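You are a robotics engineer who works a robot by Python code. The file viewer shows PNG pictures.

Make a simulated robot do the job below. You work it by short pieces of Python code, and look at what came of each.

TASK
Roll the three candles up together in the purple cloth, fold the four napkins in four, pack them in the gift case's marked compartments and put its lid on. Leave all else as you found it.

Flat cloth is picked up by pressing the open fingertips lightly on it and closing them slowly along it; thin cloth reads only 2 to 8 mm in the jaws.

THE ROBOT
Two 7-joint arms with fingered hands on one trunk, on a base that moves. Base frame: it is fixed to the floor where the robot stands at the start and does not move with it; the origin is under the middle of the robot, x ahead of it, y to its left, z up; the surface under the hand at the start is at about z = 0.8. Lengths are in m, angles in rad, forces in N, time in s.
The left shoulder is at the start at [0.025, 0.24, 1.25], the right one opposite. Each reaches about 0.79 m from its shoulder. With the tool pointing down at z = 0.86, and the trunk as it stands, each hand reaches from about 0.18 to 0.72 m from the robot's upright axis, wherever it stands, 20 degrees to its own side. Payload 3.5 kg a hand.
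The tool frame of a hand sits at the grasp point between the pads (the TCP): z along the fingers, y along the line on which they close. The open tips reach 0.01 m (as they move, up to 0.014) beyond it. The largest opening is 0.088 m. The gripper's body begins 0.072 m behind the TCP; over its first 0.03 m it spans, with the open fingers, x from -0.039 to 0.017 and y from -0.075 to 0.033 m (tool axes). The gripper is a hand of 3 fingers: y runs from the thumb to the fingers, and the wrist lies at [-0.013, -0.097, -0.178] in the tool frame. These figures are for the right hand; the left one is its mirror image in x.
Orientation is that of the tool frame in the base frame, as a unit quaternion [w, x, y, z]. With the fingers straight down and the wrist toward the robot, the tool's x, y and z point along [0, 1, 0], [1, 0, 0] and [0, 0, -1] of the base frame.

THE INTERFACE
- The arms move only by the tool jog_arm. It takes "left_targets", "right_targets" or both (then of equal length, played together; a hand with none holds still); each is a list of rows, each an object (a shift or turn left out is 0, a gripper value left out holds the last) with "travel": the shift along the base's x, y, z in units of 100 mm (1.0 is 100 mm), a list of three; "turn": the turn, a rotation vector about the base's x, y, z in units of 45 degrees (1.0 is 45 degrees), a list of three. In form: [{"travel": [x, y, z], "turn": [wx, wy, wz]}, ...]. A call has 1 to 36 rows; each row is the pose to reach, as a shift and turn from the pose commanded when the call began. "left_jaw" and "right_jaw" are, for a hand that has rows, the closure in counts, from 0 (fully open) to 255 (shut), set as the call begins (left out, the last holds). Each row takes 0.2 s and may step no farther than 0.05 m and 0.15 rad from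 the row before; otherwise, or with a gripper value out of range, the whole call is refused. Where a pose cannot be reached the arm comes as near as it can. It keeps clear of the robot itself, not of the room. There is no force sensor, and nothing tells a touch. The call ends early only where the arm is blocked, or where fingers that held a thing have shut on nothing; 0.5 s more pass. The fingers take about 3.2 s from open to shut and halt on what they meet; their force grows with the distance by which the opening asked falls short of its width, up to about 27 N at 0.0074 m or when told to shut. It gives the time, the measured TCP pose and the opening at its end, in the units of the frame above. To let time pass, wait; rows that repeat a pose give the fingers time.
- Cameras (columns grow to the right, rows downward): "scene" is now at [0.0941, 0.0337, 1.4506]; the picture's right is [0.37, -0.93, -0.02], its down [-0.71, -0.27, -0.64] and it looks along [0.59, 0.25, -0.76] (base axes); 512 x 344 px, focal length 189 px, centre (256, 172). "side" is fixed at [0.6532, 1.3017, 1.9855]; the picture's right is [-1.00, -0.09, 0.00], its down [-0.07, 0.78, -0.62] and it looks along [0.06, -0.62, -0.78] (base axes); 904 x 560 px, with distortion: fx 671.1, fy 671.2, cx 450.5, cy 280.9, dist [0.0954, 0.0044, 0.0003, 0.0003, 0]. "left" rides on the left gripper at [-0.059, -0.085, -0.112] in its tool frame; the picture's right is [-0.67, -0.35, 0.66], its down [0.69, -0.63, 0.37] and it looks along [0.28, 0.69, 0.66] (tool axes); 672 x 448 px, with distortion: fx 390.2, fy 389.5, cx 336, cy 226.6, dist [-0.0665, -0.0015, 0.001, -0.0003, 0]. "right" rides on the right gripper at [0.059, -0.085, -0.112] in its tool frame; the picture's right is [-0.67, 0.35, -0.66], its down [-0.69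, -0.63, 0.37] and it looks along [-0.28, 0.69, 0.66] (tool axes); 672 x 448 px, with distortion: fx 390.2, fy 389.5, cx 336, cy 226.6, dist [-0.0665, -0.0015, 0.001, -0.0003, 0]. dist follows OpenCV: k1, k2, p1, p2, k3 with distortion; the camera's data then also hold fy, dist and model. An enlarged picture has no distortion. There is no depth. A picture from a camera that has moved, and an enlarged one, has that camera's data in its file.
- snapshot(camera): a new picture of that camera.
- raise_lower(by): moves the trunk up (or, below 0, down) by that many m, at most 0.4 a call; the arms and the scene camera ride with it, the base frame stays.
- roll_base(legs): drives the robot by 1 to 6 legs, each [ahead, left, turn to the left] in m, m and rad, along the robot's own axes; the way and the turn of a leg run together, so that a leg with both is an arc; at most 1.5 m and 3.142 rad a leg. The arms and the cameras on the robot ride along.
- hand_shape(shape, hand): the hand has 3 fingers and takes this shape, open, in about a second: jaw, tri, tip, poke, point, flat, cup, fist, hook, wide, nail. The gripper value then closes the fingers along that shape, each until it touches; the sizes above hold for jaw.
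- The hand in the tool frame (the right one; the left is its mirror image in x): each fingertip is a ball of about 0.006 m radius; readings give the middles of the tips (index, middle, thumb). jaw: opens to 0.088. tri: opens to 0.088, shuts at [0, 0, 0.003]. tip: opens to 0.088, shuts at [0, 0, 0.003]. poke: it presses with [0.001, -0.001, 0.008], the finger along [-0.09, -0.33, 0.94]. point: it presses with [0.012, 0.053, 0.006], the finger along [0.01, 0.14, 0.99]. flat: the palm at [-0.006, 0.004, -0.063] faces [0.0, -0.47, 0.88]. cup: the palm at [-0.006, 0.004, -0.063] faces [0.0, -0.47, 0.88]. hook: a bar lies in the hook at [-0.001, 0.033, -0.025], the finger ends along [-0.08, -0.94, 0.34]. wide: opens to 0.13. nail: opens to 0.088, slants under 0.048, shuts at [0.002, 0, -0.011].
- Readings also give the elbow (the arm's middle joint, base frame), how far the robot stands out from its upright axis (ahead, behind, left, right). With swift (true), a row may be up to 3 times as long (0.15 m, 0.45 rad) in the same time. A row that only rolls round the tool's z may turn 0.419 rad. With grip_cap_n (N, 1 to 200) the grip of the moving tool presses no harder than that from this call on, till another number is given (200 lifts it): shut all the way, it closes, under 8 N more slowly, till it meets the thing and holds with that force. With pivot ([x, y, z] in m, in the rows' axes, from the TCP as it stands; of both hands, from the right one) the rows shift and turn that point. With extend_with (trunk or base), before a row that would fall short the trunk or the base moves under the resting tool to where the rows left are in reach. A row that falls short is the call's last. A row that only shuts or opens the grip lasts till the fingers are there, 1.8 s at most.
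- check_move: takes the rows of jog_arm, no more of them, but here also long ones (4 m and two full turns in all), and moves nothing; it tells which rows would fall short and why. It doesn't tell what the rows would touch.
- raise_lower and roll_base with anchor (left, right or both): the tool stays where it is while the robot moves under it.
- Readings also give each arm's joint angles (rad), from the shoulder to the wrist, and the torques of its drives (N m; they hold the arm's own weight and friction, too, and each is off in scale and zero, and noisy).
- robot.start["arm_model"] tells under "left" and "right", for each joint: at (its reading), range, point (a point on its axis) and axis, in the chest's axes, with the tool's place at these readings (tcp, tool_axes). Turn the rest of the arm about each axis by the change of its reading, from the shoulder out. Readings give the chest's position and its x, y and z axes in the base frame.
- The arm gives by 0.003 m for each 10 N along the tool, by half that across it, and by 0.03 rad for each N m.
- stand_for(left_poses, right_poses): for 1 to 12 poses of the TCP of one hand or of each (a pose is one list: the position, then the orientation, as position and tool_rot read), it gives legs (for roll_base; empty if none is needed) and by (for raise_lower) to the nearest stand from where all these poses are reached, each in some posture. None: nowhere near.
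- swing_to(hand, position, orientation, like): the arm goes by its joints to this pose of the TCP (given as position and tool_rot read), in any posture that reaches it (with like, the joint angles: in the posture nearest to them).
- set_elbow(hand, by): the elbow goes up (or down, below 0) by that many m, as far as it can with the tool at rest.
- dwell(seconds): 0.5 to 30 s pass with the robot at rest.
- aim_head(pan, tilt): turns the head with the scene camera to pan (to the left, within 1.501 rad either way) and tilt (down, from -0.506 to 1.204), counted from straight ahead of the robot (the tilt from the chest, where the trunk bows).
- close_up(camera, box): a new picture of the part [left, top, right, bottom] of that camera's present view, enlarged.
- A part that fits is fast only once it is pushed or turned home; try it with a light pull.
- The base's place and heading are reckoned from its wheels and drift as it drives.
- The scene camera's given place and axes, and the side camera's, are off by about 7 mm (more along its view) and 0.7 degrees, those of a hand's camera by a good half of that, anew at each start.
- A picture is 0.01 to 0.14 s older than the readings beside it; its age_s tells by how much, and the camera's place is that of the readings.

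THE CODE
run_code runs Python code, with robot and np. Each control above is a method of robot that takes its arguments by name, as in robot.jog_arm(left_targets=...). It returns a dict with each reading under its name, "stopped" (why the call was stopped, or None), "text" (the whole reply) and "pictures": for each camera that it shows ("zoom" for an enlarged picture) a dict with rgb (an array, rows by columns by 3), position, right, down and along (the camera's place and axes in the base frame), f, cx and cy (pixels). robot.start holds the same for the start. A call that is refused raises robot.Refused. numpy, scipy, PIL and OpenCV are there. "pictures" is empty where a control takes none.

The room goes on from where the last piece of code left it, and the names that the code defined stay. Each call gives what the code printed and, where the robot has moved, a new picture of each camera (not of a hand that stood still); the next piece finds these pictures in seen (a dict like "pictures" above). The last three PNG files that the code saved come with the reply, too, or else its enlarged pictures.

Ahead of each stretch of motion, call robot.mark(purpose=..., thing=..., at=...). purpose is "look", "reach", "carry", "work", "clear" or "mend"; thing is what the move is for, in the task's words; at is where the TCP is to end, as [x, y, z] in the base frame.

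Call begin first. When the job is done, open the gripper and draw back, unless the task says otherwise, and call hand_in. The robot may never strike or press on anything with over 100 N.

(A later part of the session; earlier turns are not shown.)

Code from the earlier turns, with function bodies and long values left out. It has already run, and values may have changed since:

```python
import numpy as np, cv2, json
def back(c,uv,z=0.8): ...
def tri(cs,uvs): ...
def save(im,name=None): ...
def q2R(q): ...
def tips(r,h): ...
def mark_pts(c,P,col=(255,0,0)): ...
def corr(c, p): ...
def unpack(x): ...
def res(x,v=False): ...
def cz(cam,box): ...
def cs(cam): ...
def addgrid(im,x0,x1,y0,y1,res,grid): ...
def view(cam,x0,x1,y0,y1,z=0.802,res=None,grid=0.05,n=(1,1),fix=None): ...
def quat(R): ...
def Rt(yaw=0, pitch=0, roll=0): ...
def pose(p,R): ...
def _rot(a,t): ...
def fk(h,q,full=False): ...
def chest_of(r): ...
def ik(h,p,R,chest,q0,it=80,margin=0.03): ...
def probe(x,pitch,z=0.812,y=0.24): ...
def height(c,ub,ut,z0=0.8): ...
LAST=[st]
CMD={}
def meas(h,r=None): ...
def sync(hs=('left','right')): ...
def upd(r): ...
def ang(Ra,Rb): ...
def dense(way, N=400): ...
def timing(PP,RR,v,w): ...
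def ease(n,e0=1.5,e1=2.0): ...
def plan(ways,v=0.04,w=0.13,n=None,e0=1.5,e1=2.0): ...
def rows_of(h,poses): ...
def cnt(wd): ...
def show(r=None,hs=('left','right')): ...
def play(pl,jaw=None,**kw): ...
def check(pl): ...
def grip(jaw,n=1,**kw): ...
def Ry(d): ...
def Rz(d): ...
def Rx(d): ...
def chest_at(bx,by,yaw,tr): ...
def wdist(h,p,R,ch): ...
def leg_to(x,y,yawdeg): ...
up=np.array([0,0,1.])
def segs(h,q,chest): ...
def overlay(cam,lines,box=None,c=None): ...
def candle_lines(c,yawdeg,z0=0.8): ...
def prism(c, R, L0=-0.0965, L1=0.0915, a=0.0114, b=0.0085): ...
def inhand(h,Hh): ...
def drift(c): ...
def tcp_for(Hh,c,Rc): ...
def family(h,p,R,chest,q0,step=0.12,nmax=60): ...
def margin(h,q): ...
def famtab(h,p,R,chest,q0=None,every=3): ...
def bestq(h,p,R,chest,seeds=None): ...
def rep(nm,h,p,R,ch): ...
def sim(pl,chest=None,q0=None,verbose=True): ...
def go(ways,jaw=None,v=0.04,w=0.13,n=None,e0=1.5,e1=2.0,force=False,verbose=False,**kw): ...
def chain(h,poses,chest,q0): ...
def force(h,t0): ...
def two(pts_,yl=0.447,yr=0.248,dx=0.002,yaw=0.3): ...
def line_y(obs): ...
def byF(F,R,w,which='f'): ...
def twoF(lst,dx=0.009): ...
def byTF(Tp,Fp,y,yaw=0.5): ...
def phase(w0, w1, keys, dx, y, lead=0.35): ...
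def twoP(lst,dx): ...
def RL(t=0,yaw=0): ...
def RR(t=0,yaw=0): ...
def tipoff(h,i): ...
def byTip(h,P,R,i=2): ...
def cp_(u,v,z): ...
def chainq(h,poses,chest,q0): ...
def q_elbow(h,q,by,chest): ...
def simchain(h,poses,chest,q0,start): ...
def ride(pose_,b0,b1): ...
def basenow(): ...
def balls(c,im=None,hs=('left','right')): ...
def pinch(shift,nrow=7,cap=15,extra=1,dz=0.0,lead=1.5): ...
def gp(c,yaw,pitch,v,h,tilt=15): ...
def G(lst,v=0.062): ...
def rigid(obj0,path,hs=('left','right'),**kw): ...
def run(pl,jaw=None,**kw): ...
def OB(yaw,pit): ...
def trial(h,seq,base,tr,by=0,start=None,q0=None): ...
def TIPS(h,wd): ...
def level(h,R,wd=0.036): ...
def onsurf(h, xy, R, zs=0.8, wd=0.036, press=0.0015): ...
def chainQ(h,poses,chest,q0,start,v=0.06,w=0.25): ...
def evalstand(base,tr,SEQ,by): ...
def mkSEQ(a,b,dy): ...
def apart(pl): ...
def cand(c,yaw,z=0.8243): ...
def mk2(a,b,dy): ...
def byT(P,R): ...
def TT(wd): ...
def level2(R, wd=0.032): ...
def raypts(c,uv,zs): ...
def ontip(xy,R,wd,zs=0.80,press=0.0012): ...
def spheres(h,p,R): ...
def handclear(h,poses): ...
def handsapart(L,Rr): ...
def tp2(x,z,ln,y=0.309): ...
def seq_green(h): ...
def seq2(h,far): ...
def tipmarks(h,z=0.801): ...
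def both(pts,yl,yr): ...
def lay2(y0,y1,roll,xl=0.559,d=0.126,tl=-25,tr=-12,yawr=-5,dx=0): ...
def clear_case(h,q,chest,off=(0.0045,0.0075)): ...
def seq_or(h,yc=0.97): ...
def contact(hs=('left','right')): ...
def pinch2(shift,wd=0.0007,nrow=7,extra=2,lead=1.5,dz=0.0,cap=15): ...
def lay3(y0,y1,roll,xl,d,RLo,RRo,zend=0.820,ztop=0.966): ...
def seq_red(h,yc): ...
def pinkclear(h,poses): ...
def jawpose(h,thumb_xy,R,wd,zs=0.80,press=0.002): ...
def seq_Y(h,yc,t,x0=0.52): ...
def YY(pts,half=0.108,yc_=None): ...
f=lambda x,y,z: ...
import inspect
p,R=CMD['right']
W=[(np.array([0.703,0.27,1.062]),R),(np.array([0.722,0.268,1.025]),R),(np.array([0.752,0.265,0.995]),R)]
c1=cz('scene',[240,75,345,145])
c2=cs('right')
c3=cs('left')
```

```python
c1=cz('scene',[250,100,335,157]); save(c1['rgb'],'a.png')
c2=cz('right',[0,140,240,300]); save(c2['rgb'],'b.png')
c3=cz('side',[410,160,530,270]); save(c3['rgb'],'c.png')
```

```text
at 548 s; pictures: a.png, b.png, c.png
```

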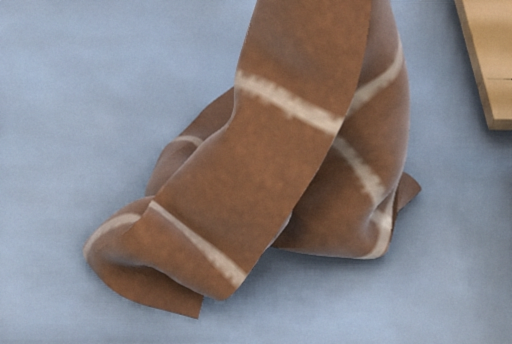

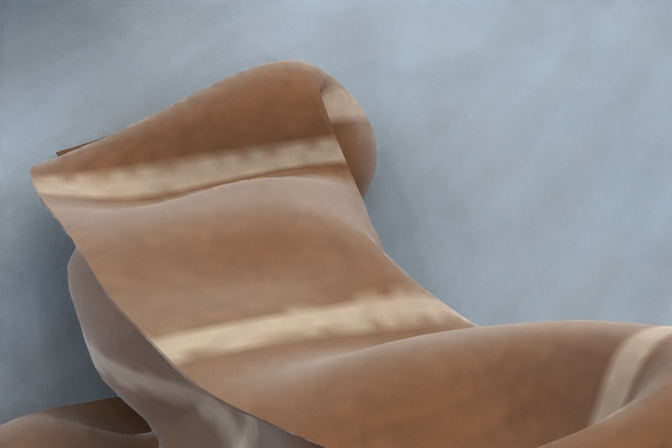

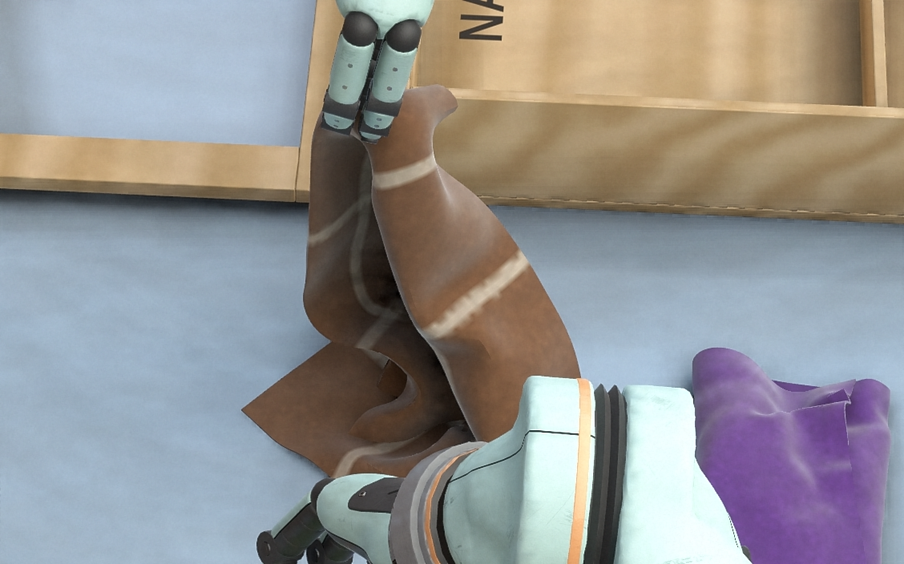

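```python
p,R=CMD['right']
W=[(np.array([0.805,0.25,0.992]),R)]
robot.mark(purpose='work',thing='brown napkin',at=W[-1][0].tolist())
go({'right':W},v=0.02)
print(LAST[0]['right_fingertips'])
c1=cz('scene',[250,100,335,157]); save(c1['rgb'],'a.png')
c2=cz('right',[0,100,300,300]); save(c2['rgb'],'b.png')
```

```text
[[0.0046, 0.0068, 0.0028], [-0.0091, 0.0023, 0.0044], [0.0002, -0.0075, 0.0032]]
at 550 s; pictures: scene, right, side, a.png, b.png
```

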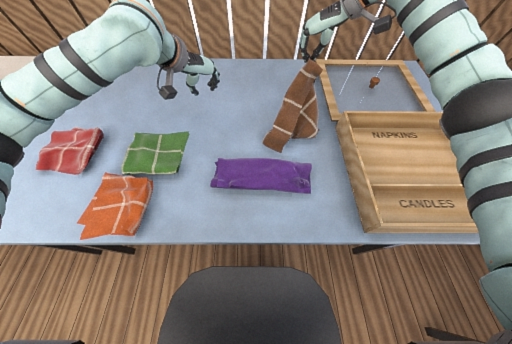

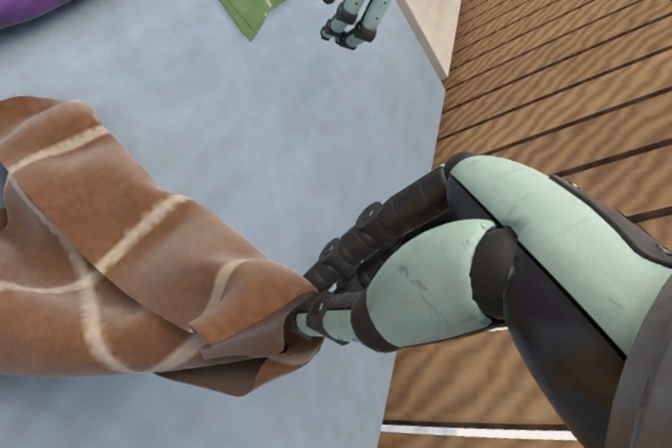

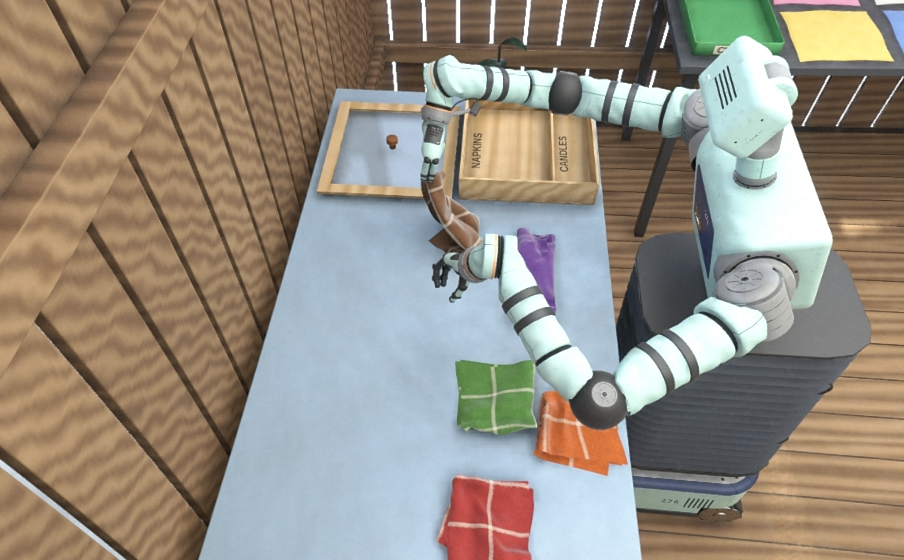

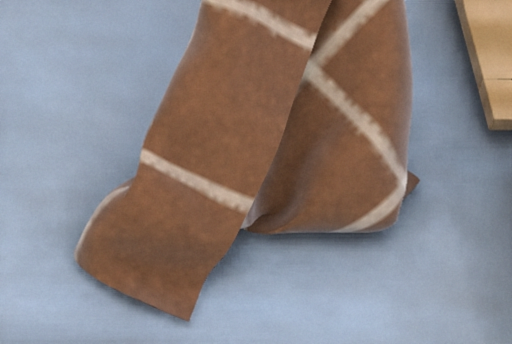

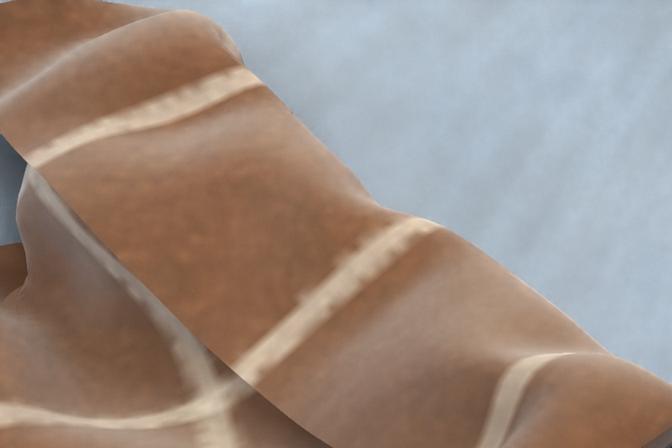

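```python
print('D',back(c1,(190,320),0.803),'left end',back(c1,(78,255),0.81))
print('s3 edge',tri([c1,c2],[(250,207),(28,160)]))
print('s3 left',tri([c1,c2],[(143,156),(252,78)]))
print('s2 edge',tri([c1,c2],[(312,47),(238,375)]))
print('back layer near', back(c1,(255,232),0.805))
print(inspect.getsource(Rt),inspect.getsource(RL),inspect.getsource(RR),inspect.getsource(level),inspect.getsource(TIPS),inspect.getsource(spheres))
save(view('scene',0.58,0.78,0.22,0.42,z=0.803,res=0.00025,grid=0.02),'a.png')
```

```text
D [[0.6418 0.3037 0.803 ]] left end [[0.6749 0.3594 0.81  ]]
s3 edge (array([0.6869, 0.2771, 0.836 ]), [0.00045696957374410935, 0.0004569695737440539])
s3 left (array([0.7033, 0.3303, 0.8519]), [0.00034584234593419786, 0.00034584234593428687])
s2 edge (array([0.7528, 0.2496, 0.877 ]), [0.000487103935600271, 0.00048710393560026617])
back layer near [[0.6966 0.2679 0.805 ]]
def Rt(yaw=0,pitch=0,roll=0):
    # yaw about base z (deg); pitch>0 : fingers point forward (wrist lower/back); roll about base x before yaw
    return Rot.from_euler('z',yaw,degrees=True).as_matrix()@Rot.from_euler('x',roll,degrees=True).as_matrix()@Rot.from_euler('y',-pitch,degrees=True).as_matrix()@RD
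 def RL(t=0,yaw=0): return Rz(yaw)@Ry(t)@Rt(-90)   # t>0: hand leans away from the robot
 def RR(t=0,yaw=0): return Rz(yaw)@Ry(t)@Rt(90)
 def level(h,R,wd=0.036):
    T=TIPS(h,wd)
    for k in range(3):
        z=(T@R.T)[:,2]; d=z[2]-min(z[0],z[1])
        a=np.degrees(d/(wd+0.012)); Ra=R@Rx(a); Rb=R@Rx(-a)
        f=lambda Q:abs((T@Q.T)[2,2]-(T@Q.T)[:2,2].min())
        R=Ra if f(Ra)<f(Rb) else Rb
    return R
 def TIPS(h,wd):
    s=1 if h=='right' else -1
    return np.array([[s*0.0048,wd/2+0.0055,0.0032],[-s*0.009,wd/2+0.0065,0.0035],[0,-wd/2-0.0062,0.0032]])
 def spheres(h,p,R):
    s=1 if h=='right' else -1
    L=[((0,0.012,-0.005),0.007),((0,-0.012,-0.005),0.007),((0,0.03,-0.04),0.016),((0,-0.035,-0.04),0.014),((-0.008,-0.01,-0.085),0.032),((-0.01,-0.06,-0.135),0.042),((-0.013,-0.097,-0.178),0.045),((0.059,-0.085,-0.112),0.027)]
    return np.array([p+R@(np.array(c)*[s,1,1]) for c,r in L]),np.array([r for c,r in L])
at 550 s; pictures: a.png
```

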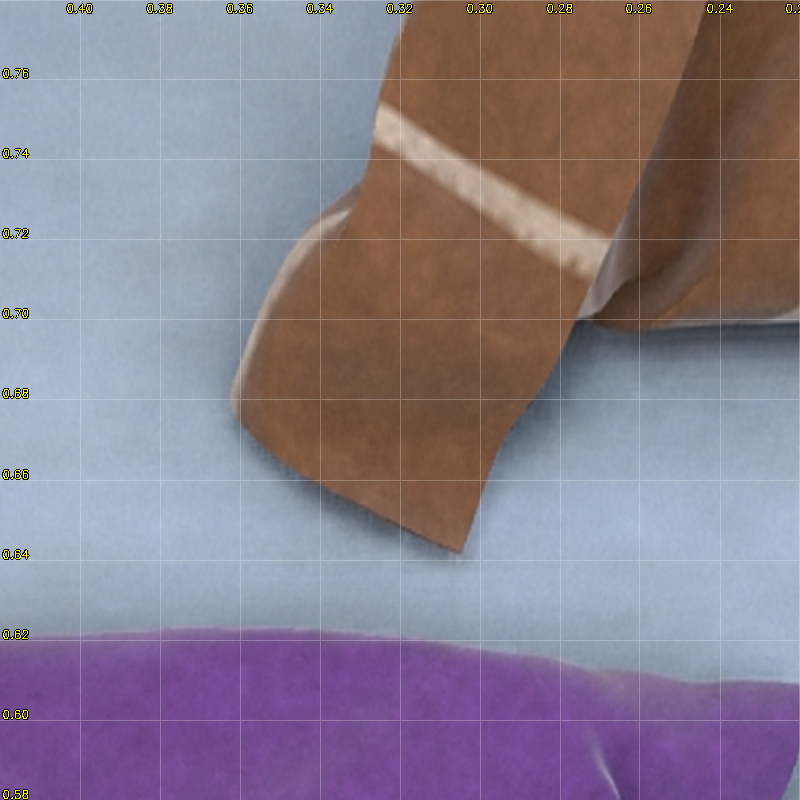

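```python
for pit in (0,15):
  for yw in (-25,):
    PD,RDl=jawpose('left',(0.660,0.3135),Rt(yw,pit),0.027,press=0.0015)
    print(PD,(TIPS('left',0.027)@RDl.T+PD).round(4))
    pl=plan({'left':[(np.array([0.68,0.38,0.905]),Rt(-35,pit)),(PD+up*0.06,RDl),(PD,RDl)]},0.04,0.13); sim(pl,verbose=True); print(check(pl)[:40])
    print(handsapart([p_ for p_ in pl['left']],[CMD['right']]*len(pl['left'])).min())
    ql=sim.Q['left'][-1]
yc=0.39
ch=chest_of(LAST[0])
for tr in (None,-0.12,-0.14):
    c_=ch if tr is None else chest_at(*basenow(),tr)
    for lean0,yw in ((-8,10),(-8,20),(0,15),(8,15)):
        seq=YY([(0.66,1.0,lean0,yw),(0.61,1.108,lean0,yw),(0.602,1.075,lean0,yw),(0.625,1.048,lean0,yw),(0.685,1.018,-10,10),(0.74,0.968,-12,10),(0.79,0.915,-15,10),(0.758,0.897,-10,10),(0.715,0.858,-8,8),(0.682,0.812,-8,5)])
        o=[]
        for h,q0,st in (('left',ql,(PD,RDl)),('right',LAST[0]['right_joint angles'],CMD['right'])):
            r=chainQ(h,seq[h],c_,q0,st); o.append((h,round(r['worst'],4),round(r['mg'],2),r['j'],round(r['cl'],3),round(r['q6'],2)))
        print(tr,lean0,yw,o)
```

```text
[0.6778 0.3052 0.8091] [[0.693  0.2928 0.8061]
 [0.6998 0.3049 0.8058]
 [0.66   0.3135 0.8058]]
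left OK rows 10 worst 0.0002 q [ 1.34  0.37 -1.12  1.55  1.06 -1.5   1.42] elbow [0.507 0.632 0.975] arm to case/table [0.262 0.175] limit 4 0.67 step 0.21
every row is in reach
left fingertips at
0.103
[0.6778 0.3052 0.8091] [[0.693  0.2928 0.8061]
 [0.6998 0.3049 0.8058]
 [0.66   0.3135 0.8058]]
left OK rows 10 worst 0.0002 q [ 1.28  0.33 -1.03  1.55  1.03 -1.56  1.37] elbow [0.499 0.627 0.955] arm to case/table [0.262 0.155] limit 4 0.55 step 0.21
every row is in reach
left fingertips at
0.107
None -8 10 [('left', np.float64(0.0002), np.float64(0.53), np.int64(5), np.float64(0.159), np.float64(1.35)), ('right', np.float64(0.0002), np.float64(0.54), np.int64(4), np.float64(0.082), np.float64(1.38))]
None -8 20 [('left', np.float64(0.0002), np.float64(0.52), np.int64(4), np.float64(0.151), np.float64(1.39)), ('right', np.float64(0.0002), np.float64(0.48), np.int64(4), np.float64(0.083), np.float64(1.37))]
None 0 15 [('left', np.float64(0.0002), np.float64(0.46), np.int64(5), np.float64(0.149), np.float64(1.41)), ('right', np.float64(0.0002), np.float64(0.48), np.int64(5), np.float64(0.08), np.float64(1.39))]
None 8 15 [('left', np.float64(0.0002), np.float64(0.34), np.int64(5), np.float64(0.144), np.float64(1.42)), ('right', np.float64(0.0002), np.float64(0.35), np.int64(5), np.float64(0.077), np.float64(1.4))]
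-0.12 -8 10 [('left', np.float64(0.0002), np.float64(0.59), np.int64(4), np.float64(0.19), np.float64(1.19)), ('right', np.float64(0.0001), np.float64(0.55), np.int64(4), np.float64(0.107), np.float64(1.32))]
-0.12 -8 20 [('left', np.float64(0.0002), np.float64(0.52), np.int64(4), np.float64(0.19), np.float64(1.23)), ('right', np.float64(0.0001), np.float64(0.49), np.int64(4), np.float64(0.108), np.float64(1.31))]
-0.12 0 15 [('left', np.float64(0.0002), np.float64(0.54), np.int64(5), np.float64(0.19), np.float64(1.25)), ('right', np.float64(0.0001), np.float64(0.58), np.int64(5), np.float64(0.105), np.float64(1.33))]
-0.12 8 15 [('left', np.float64(0.0002), np.float64(0.41), np.int64(5), np.float64(0.187), np.float64(1.26)), ('right', np.float64(0.0001), np.float64(0.44), np.int64(5), np.float64(0.102), np.float64(1.35))]
-0.14 -8 10 [('left', np.float64(0.0001), np.float64(0.57), np.int64(5), np.float64(0.173), np.float64(1.27)), ('right', np.float64(0.0001), np.float64(0.55), np.int64(4), np.float64(0.093), np.float64(1.35))]
-0.14 -8 20 [('left', np.float64(0.0002), np.float64(0.53), np.int64(4), np.float64(0.173), np.float64(1.31)), ('right', np.float64(0.0002), np.float64(0.49), np.int64(4), np.float64(0.095), np.float64(1.34))]
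-0.14 0 15 [('left', np.float64(0.0001), np.float64(0.5), np.int64(5), np.float64(0.17), np.float64(1.33)), ('right', np.float64(0.0001), np.float64(0.53), np.int64(5), np.float64(0.091), np.float64(1.36))]
-0.14 8 15 [('left', np.float64(0.0001), np.float64(0.37), np.int64(5), np.float64(0.164), np.float64(1.34)), ('right', np.float64(0.0001), np.float64(0.39), np.int64(5), np.float64(0.088), np.float64(1.38))]
at 550 s; pictures: scene, side
```

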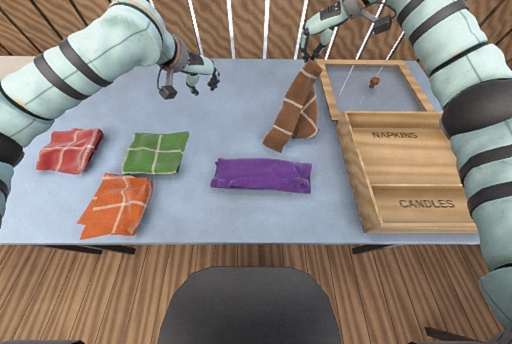

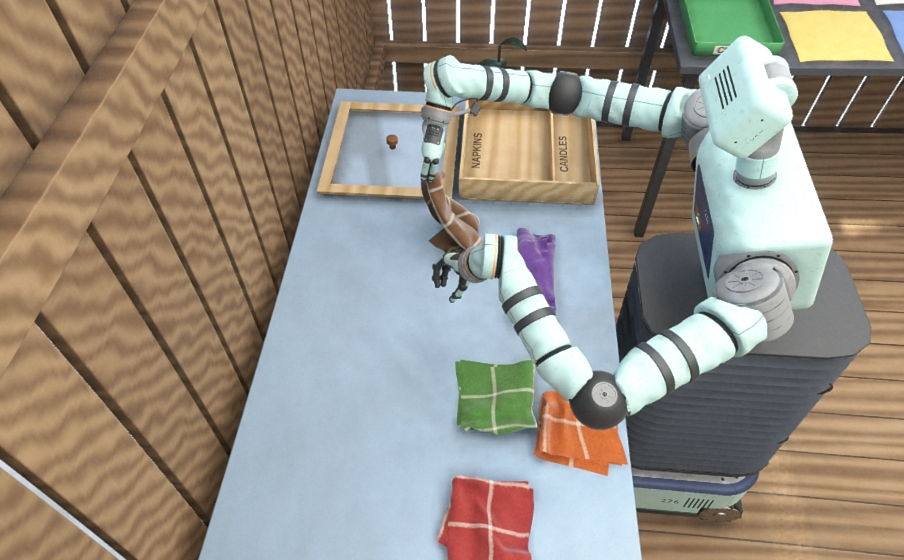

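```python
PD,RDl=jawpose('left',(0.660,0.3135),Rt(-25,0),0.027,press=0.0015)
p,R=CMD['right']
robot.mark(purpose='reach',thing='brown napkin',at=PD.tolist())
go({'left':[(np.array([0.685,0.38,0.905]),Rt(-35,0)),(PD+np.array([-0.008,0.004,0.055]),RDl)],'right':[(np.array([0.811,0.248,0.98]),R),(np.array([0.818,0.245,0.964]),R)]},jaw={'left':0.027},v=0.04)
show()
T=TIPS('left',0.027)@RDl.T+PD
save(overlay('left',[np.r_[t[:2],0.803] for t in T]),'b.png')
save(overlay('scene',[np.r_[t[:2],0.803] for t in T],box=[240,90,345,160]),'a.png')
```

```text
left p [0.6704 0.3084 0.8631] err mm [ 0.6 -0.8 -1. ] ang 0.1 w 0.0274 elb [0.514, 0.638, 1.001] q [1.419, 0.403, -1.056, 1.649, 1.204, -1.658, 1.487]
right p [0.819  0.2447 0.9624] err mm [ 1.  -0.3 -1.6] ang 0.2 w 0.0 elb [0.523, 0.063, 1.067] q [1.51, 0.679, -0.642, 0.888, 2.117, -1.702, -0.585]
t 552.5 base [0.1331, 0.3795, 0.017] chest [0.1733, 0.3811, 1.0885] [0.9759, 0.0151, -0.2176] trunk [-0.169, 0.285]
at 553 s; pictures: scene, right, left, side, b.png, a.png
```

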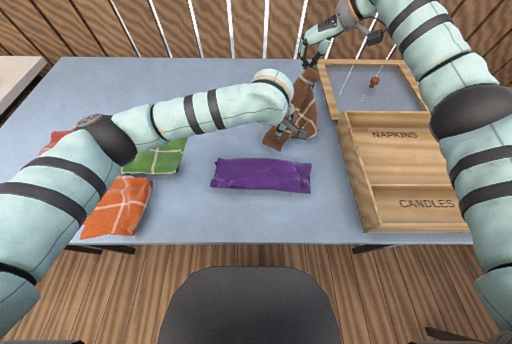

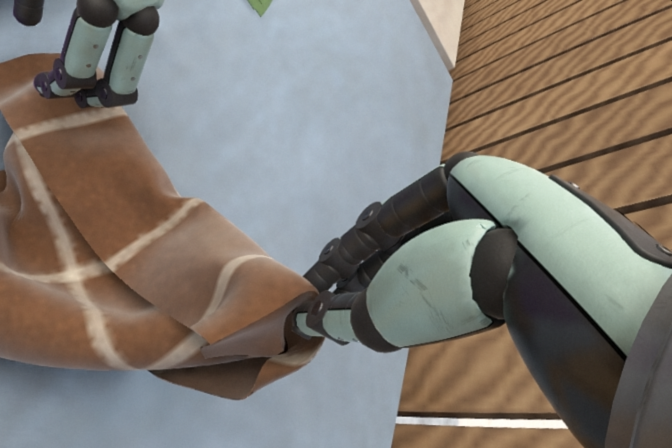

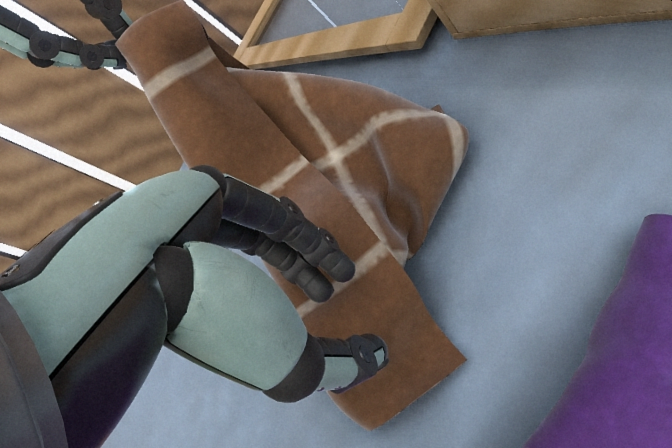

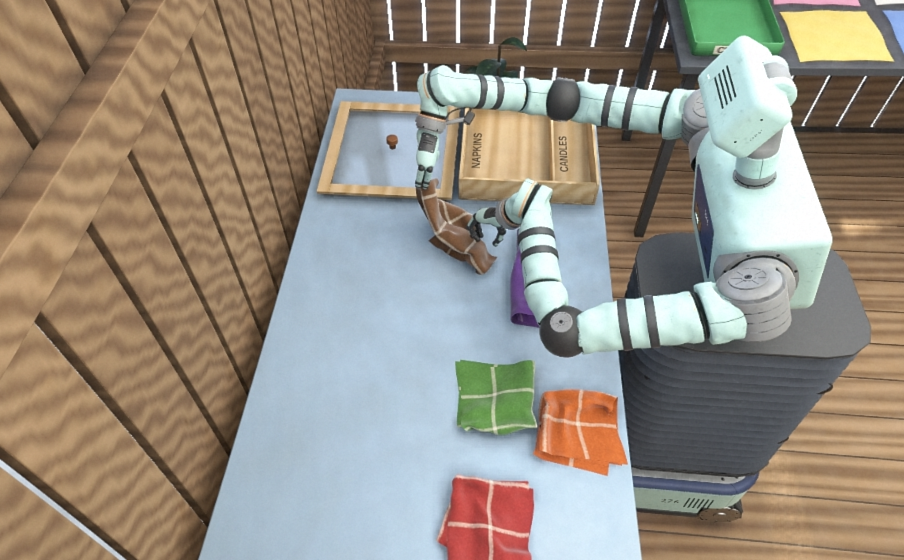

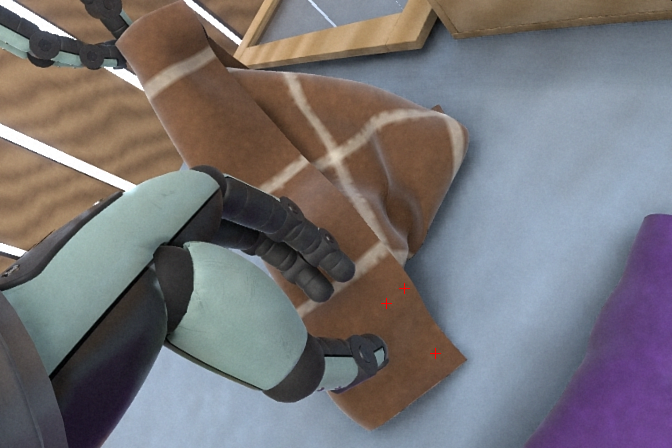

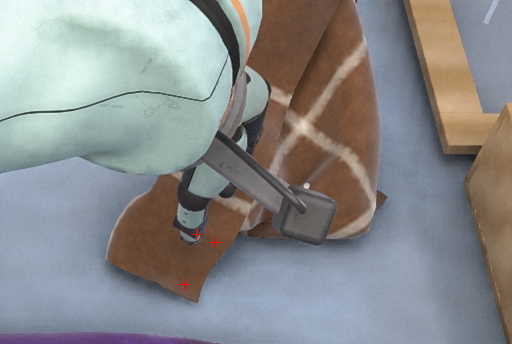

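```python
cl_=cs('left'); print(back(cl_,(466,359),0.803))
PD2=PD+np.array([0.0015,0.003,0])
t0={h:np.array(LAST[0][h+'_joint torques']) for h in ('left','right')}
go({'left':[(PD2+up*0.02,RDl),(PD2,RDl)]},v=0.02)
print(contact(('left',)))
```

```text
[[0.6449 0.308  0.803 ]]
left [0.2 2.4 7.5] [[0.695, 0.2957, 0.808], [0.662, 0.317, 0.8095]] [0.0008 0.0002 0.0019] 0.0277
False
at 554 s; pictures: scene, left, side
```

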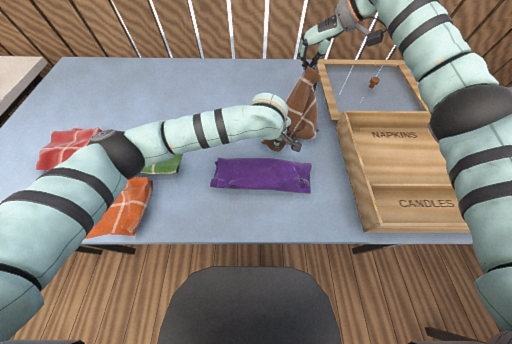

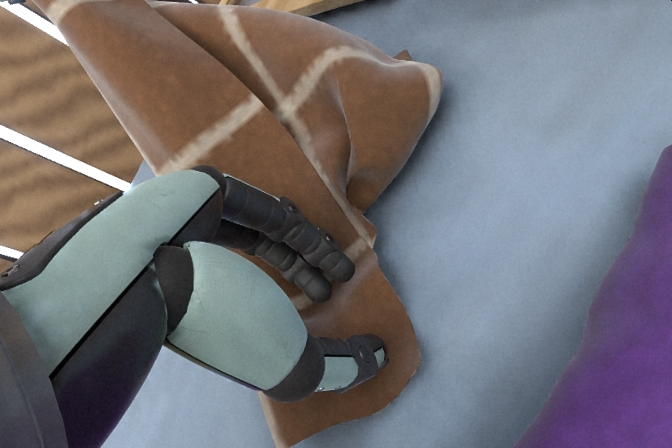

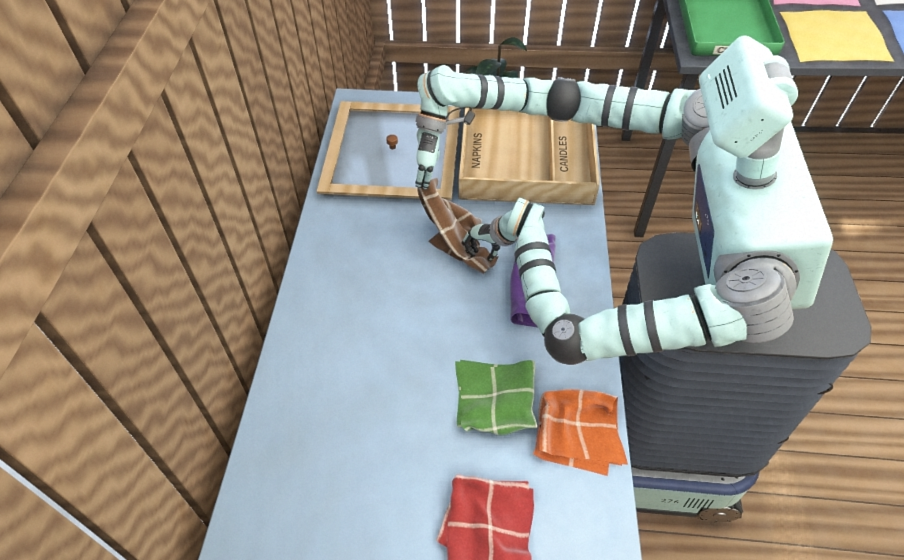

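```python
robot.mark(purpose='work',thing='brown napkin',at=(CMD['left'][0]+up*0.05).tolist())
pinch2({'left':np.array([0,0,0.0004])},wd=0.0,nrow=7,extra=2,cap=6,dz=0.0018)
p,R=CMD['left']
go({'left':[(p+np.array([-0.004,0.012,0.06]),R)]},v=0.02)
print(LAST[0]['left_grip_width'],LAST[0]['left_fingertips'])
```

```text
left 0.0 [[-0.0058, 0.003, 0.0035], [0.009, 0.0048, 0.0039], [0.0001, -0.0077, 0.0035]]
0.0 [[-0.0058, 0.003, 0.0035], [0.0092, 0.0043, 0.0024], [0.0001, -0.0077, 0.0035]]
at 559 s; pictures: scene, left, side
```

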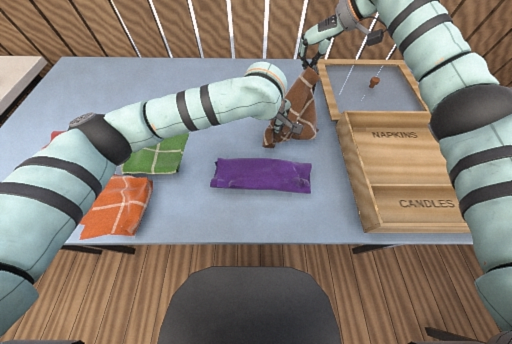

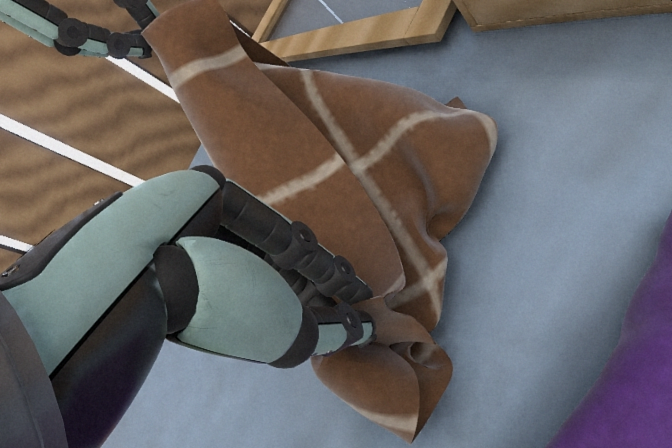

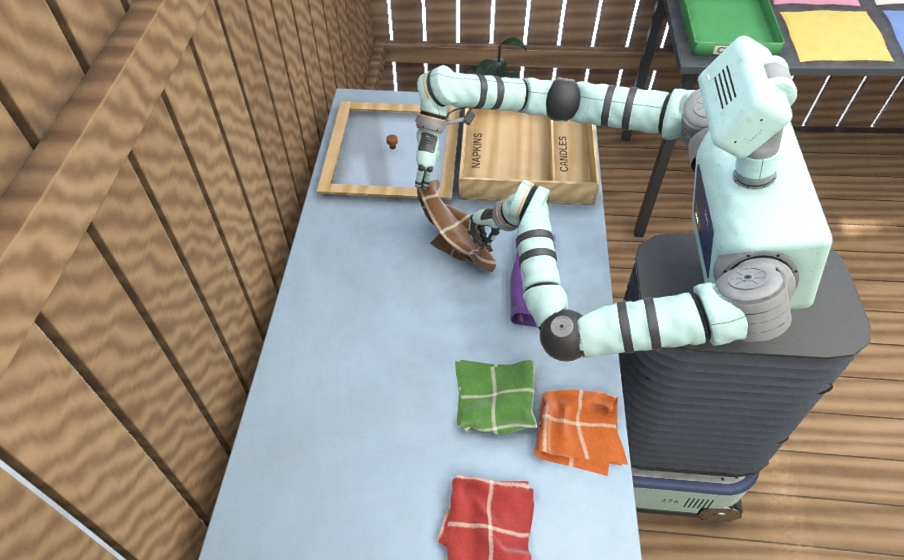

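```python
yc=0.39
H=YY([(0.70,1.125,-8,10)],half=0.104)
W={'left':[(np.array([0.695,0.41,0.98]),RL(-5,40)),H['left'][0]],'right':[(np.array([0.765,0.255,1.02]),RR(-9,-7)),H['right'][0]]}
pl=plan(W,0.035,0.13); print([round(np.linalg.norm(a[0]-b[0]),3) for a,b in zip(pl['left'],pl['right'])]); print(handsapart(pl['left'],pl['right']).min())
robot.mark(purpose='work',thing='brown napkin',at=H['left'][0][0].tolist())
go(W,v=0.035,verbose=True)
print(LAST[0]['left_fingertips'],LAST[0]['right_fingertips'])
```

```text
[np.float64(0.182), np.float64(0.173), np.float64(0.168), np.float64(0.168), np.float64(0.172), np.float64(0.178), np.float64(0.185), np.float64(0.193), np.float64(0.2), np.float64(0.206), np.float64(0.208)]
0.085
left OK rows 11 worst 0.0001 q [ 1.68  0.88 -0.63  1.4   2.35 -1.91  0.12] elbow [0.501 0.746 1.135] arm to case/table [0.32  0.205] limit 5 0.51 step 0.16
right OK rows 11 worst 0.0001 q [ 1.72  0.92 -0.72  1.43  2.35 -1.83  0.12] elbow [0.507 0.017 1.145] arm to case/table [0.197 0.265] limit 5 0.52 step 0.12
arms apart 0.16
[[-0.0059, 0.0021, 0.0029], [0.0088, 0.0044, 0.0037], [0.0012, -0.0079, 0.0039]] [[0.0048, 0.0074, 0.0037], [-0.0091, 0.0023, 0.0044], [0.0002, -0.0075, 0.0032]]
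at 562 s; pictures: scene, right, left, side
```

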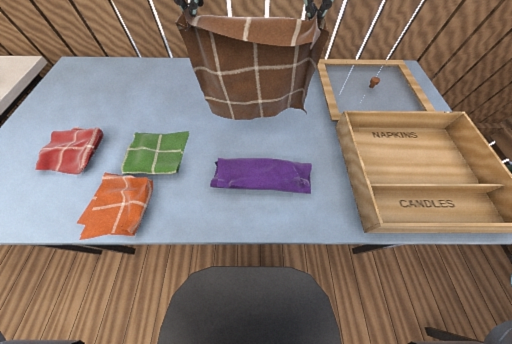

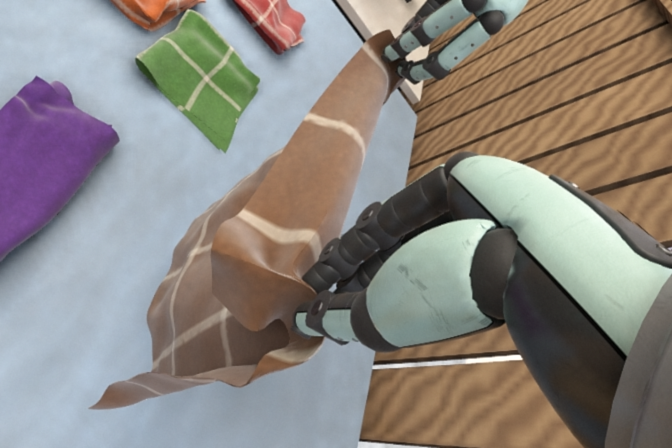

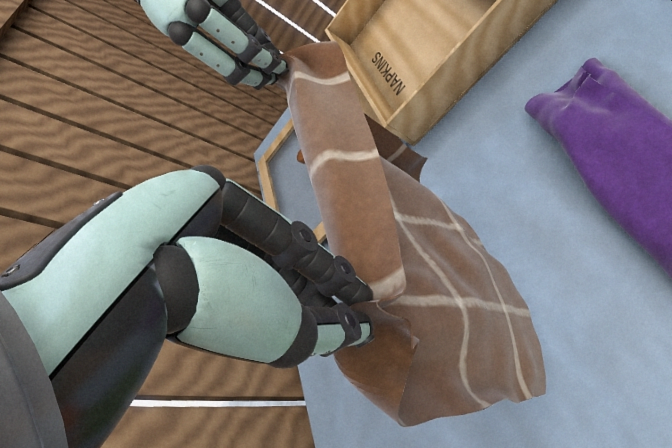

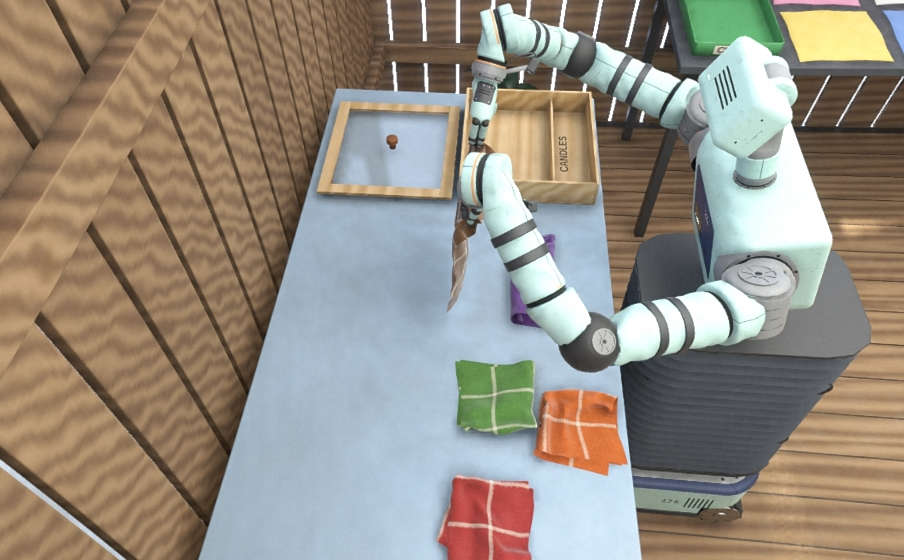

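```python
c1=cz('scene',[165,0,345,121]); save(c1['rgb'],'a.png')
c2=cs('right'); c3=cs('left'); c4=drift(cz('side',[400,170,560,330])); save(c4['rgb'],'b.png')
```

```text
at 564 s; pictures: a.png, b.png
```

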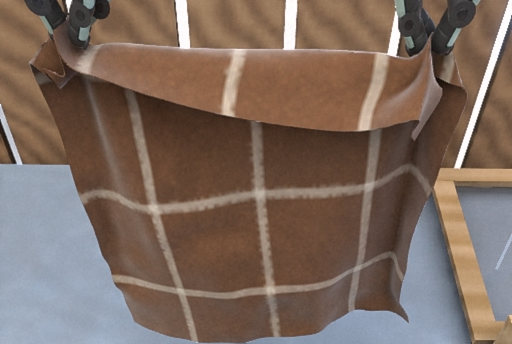

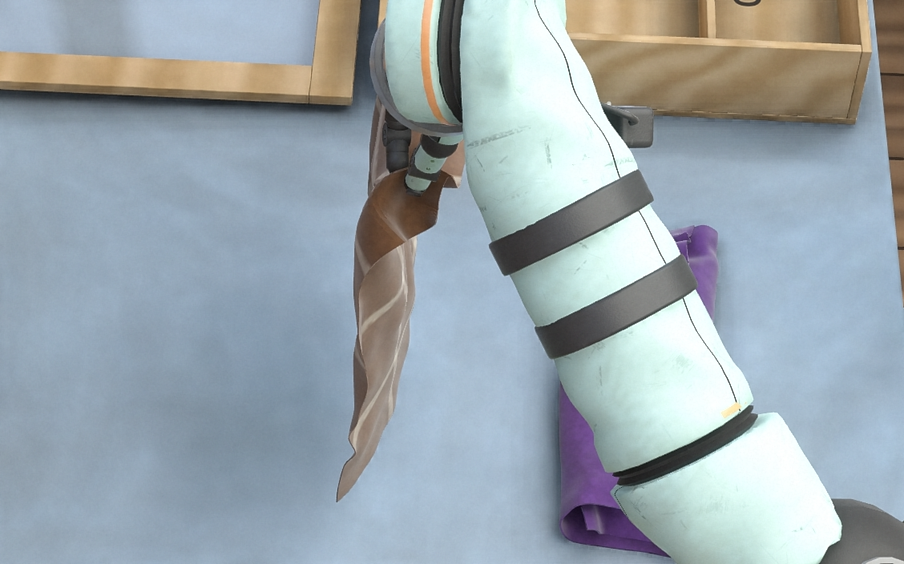

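```python
print('B',tri([c1,c2],[(408,323),(89,407)]))
print('C',tri([c1,c4],[(133,322),(337,501)]))
print('C2',tri([c1,c3],[(133,322),(545,395)]))
print('hem s1',tri([c1,c3],[(363,131),(348,78)]))
print('hem s2',tri([c1,c3],[(228,117),(378,155)]))
print('hem s3',tri([c1,c3],[(84,70),(404,287)]))
print('A',tri([c1,c2],[(415,137),(213,245)]))
print('cross mid',tri([c1,c3],[(260,198),(449,222)]))
print(meas('left')[0],meas('right')[0])
```

```text
B (array([0.7112, 0.2393, 0.8937]), [0.000554117130344582, 0.000554117130344606])
C (array([0.7409, 0.5142, 0.857 ]), [0.00013470289667173691, 0.00013470289667171252])
C2 (array([0.742 , 0.5137, 0.8568]), [0.0007520014093540606, 0.0007520014093540378])
hem s1 (array([0.6708, 0.3199, 1.0852]), [0.0002616925138167078, 0.00026169251381681207])
hem s2 (array([0.6758, 0.403 , 1.0882]), [0.00016164517985879884, 0.0001616451798585287])
hem s3 (array([0.6848, 0.489 , 1.1056]), [0.0020125025776979544, 0.0020125025776982952])
A (array([0.6609, 0.2925, 1.09  ]), [0.0032831822400331938, 0.0032831822400333404])
cross mid (array([0.6984, 0.3948, 1.008 ]), [0.01728312804992604, 0.017283128049926395])
[0.7003 0.4936 1.1236] [0.7007 0.2864 1.1234]
at 564 s; pictures: none, as the robot has not moved
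```

```python
def YS(pts,half=0.106,dzr=-0.023,dxr=0):
    o=YY(pts,half)
    o['right']=[(p+np.array([dxr,0,dzr]),R) for p,R in o['right']]
    return o
W=YS([(0.655,1.118,-8,10),(0.632,1.098,-8,10),(0.64,1.074,-8,10),(0.685,1.058,-8,10),(0.735,1.046,-10,10),(0.78,1.003,-12,10),(0.808,0.958,-14,10)])
robot.mark(purpose='work',thing='brown napkin',at=W['left'][-1][0].tolist())
go(W,v=0.022,verbose=True)
print(LAST[0]['left_fingertips'],LAST[0]['right_fingertips'])
save(view('scene',0.5,0.9,0.15,0.65,z=0.803,res=0.0005),'a.png')
```

```text
left OK rows 17 worst 0.0002 q [ 1.44  0.62 -0.57  1.08  1.89 -1.62 -0.43] elbow [0.515 0.702 1.04 ] arm to case/table [0.533 0.24 ] limit 5 0.49 step 0.11
right OK rows 17 worst 0.0002 q [ 1.41  0.67 -0.68  1.13  1.88 -1.5  -0.43] elbow [0.52  0.056 1.035] arm to case/table [0.167 0.235] limit 5 0.52 step 0.11
arms apart 0.205
[[-0.0059, 0.0021, 0.0029], [0.0086, 0.0051, 0.0043], [0.0007, -0.007, 0.0031]] [[0.0048, 0.0074, 0.0037], [-0.0091, 0.0023, 0.0044], [0.0002, -0.0075, 0.0032]]
at 568 s; pictures: scene, right, left, side, a.png
```

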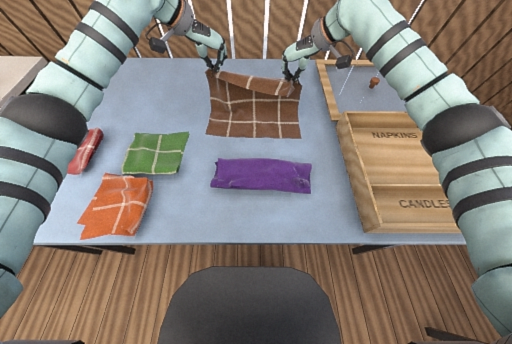

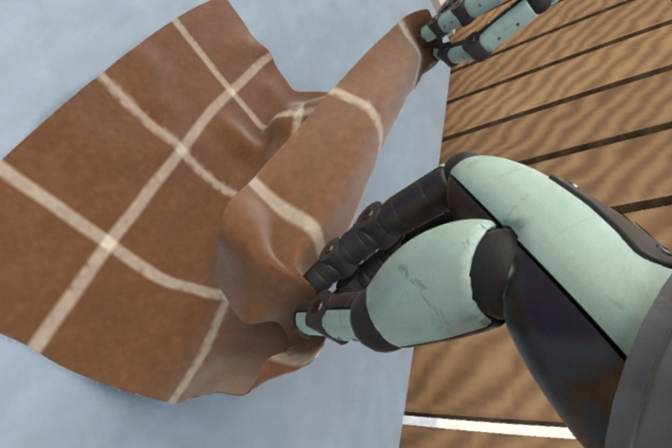

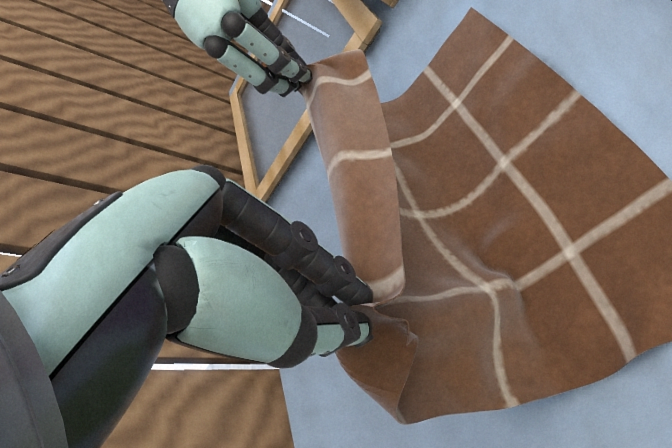

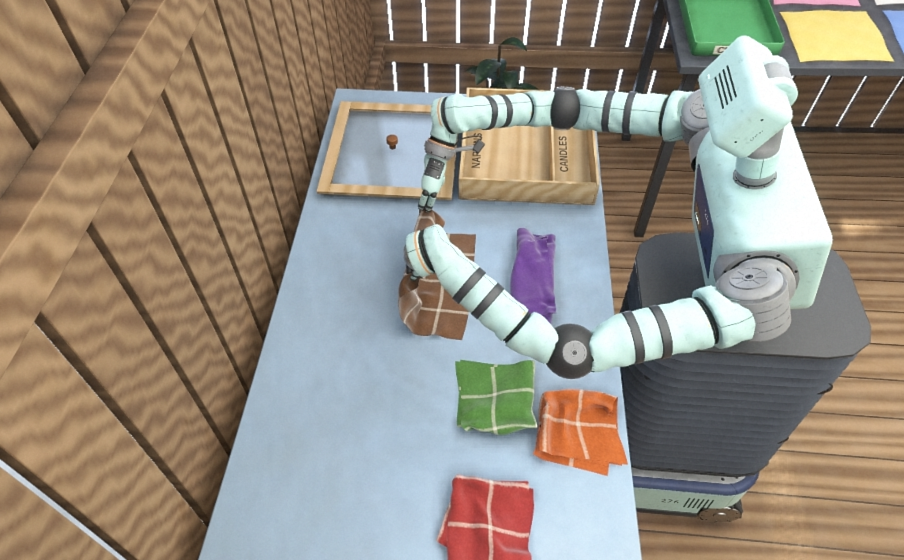

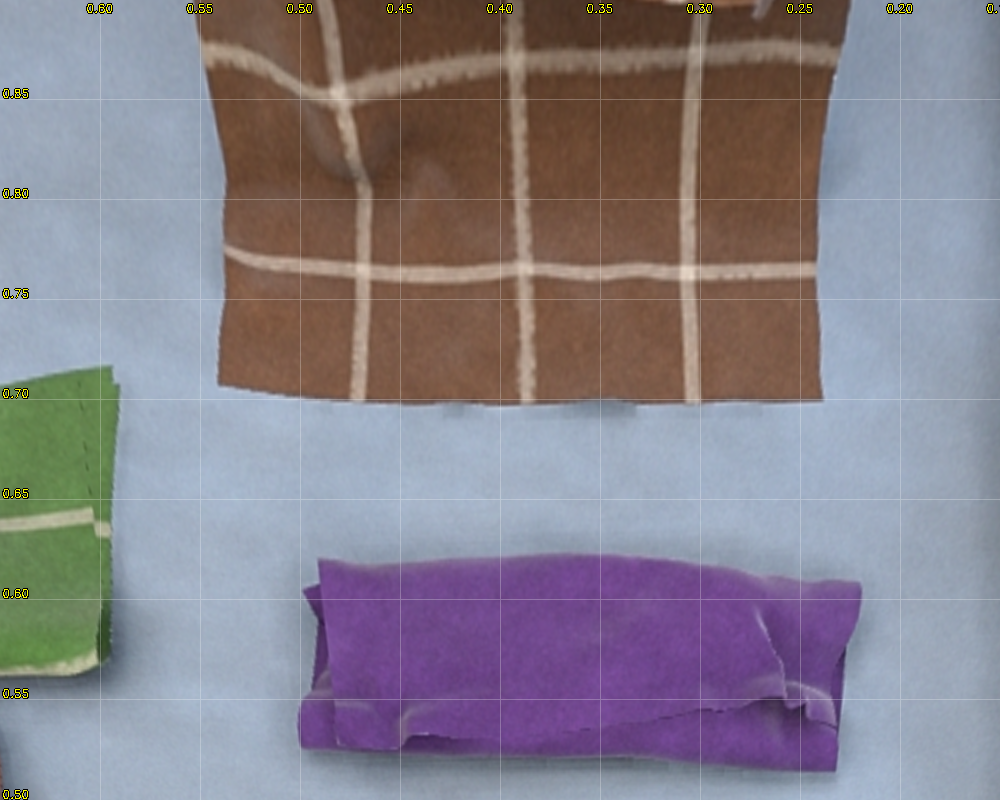

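```python
def Y2(rows):
    return {'left':[(np.array(l),RL(t,yw)) for l,r,t,yw in rows],'right':[(np.array(r),RR(t,-yw)) for l,r,t,yw in rows]}
rows=[((0.832,0.492,0.930),(0.832,0.280,0.907),-16,10),((0.80,0.487,0.917),(0.805,0.275,0.898),-10,10),((0.755,0.483,0.885),(0.767,0.270,0.877),-3,8),((0.723,0.482,0.848),(0.739,0.268,0.848),2,6)]
W=Y2(rows)
print(handclear('right',W['right']))
robot.mark(purpose='work',thing='brown napkin',at=W['left'][-1][0].tolist())
go(W,v=0.022,verbose=True)
print(LAST[0]['left_fingertips'],LAST[0]['right_fingertips'])
save(view('scene',0.6,0.95,0.15,0.62,z=0.803,res=0.0005),'a.png')
```

```text
(np.float64(0.087), np.float64(0.072))
left OK rows 10 worst 0.0002 q [ 1.2   0.62 -0.63  1.25  2.01 -1.66 -0.33] elbow [0.487 0.723 0.975] arm to case/table [0.483 0.175] limit 5 0.85 step 0.1
right OK rows 10 worst 0.0002 q [ 1.24  0.7  -0.71  1.2   2.09 -1.6  -0.4 ] elbow [0.498 0.032 0.991] arm to case/table [0.123 0.191] limit 5 0.78 step 0.09
arms apart 0.205
[[-0.0059, 0.0021, 0.0029], [0.0086, 0.0051, 0.0043], [0.0007, -0.007, 0.0031]] [[0.0048, 0.0074, 0.0037], [-0.0091, 0.0023, 0.0044], [0.0002, -0.0075, 0.0032]]
at 571 s; pictures: scene, right, left, side, a.png
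```

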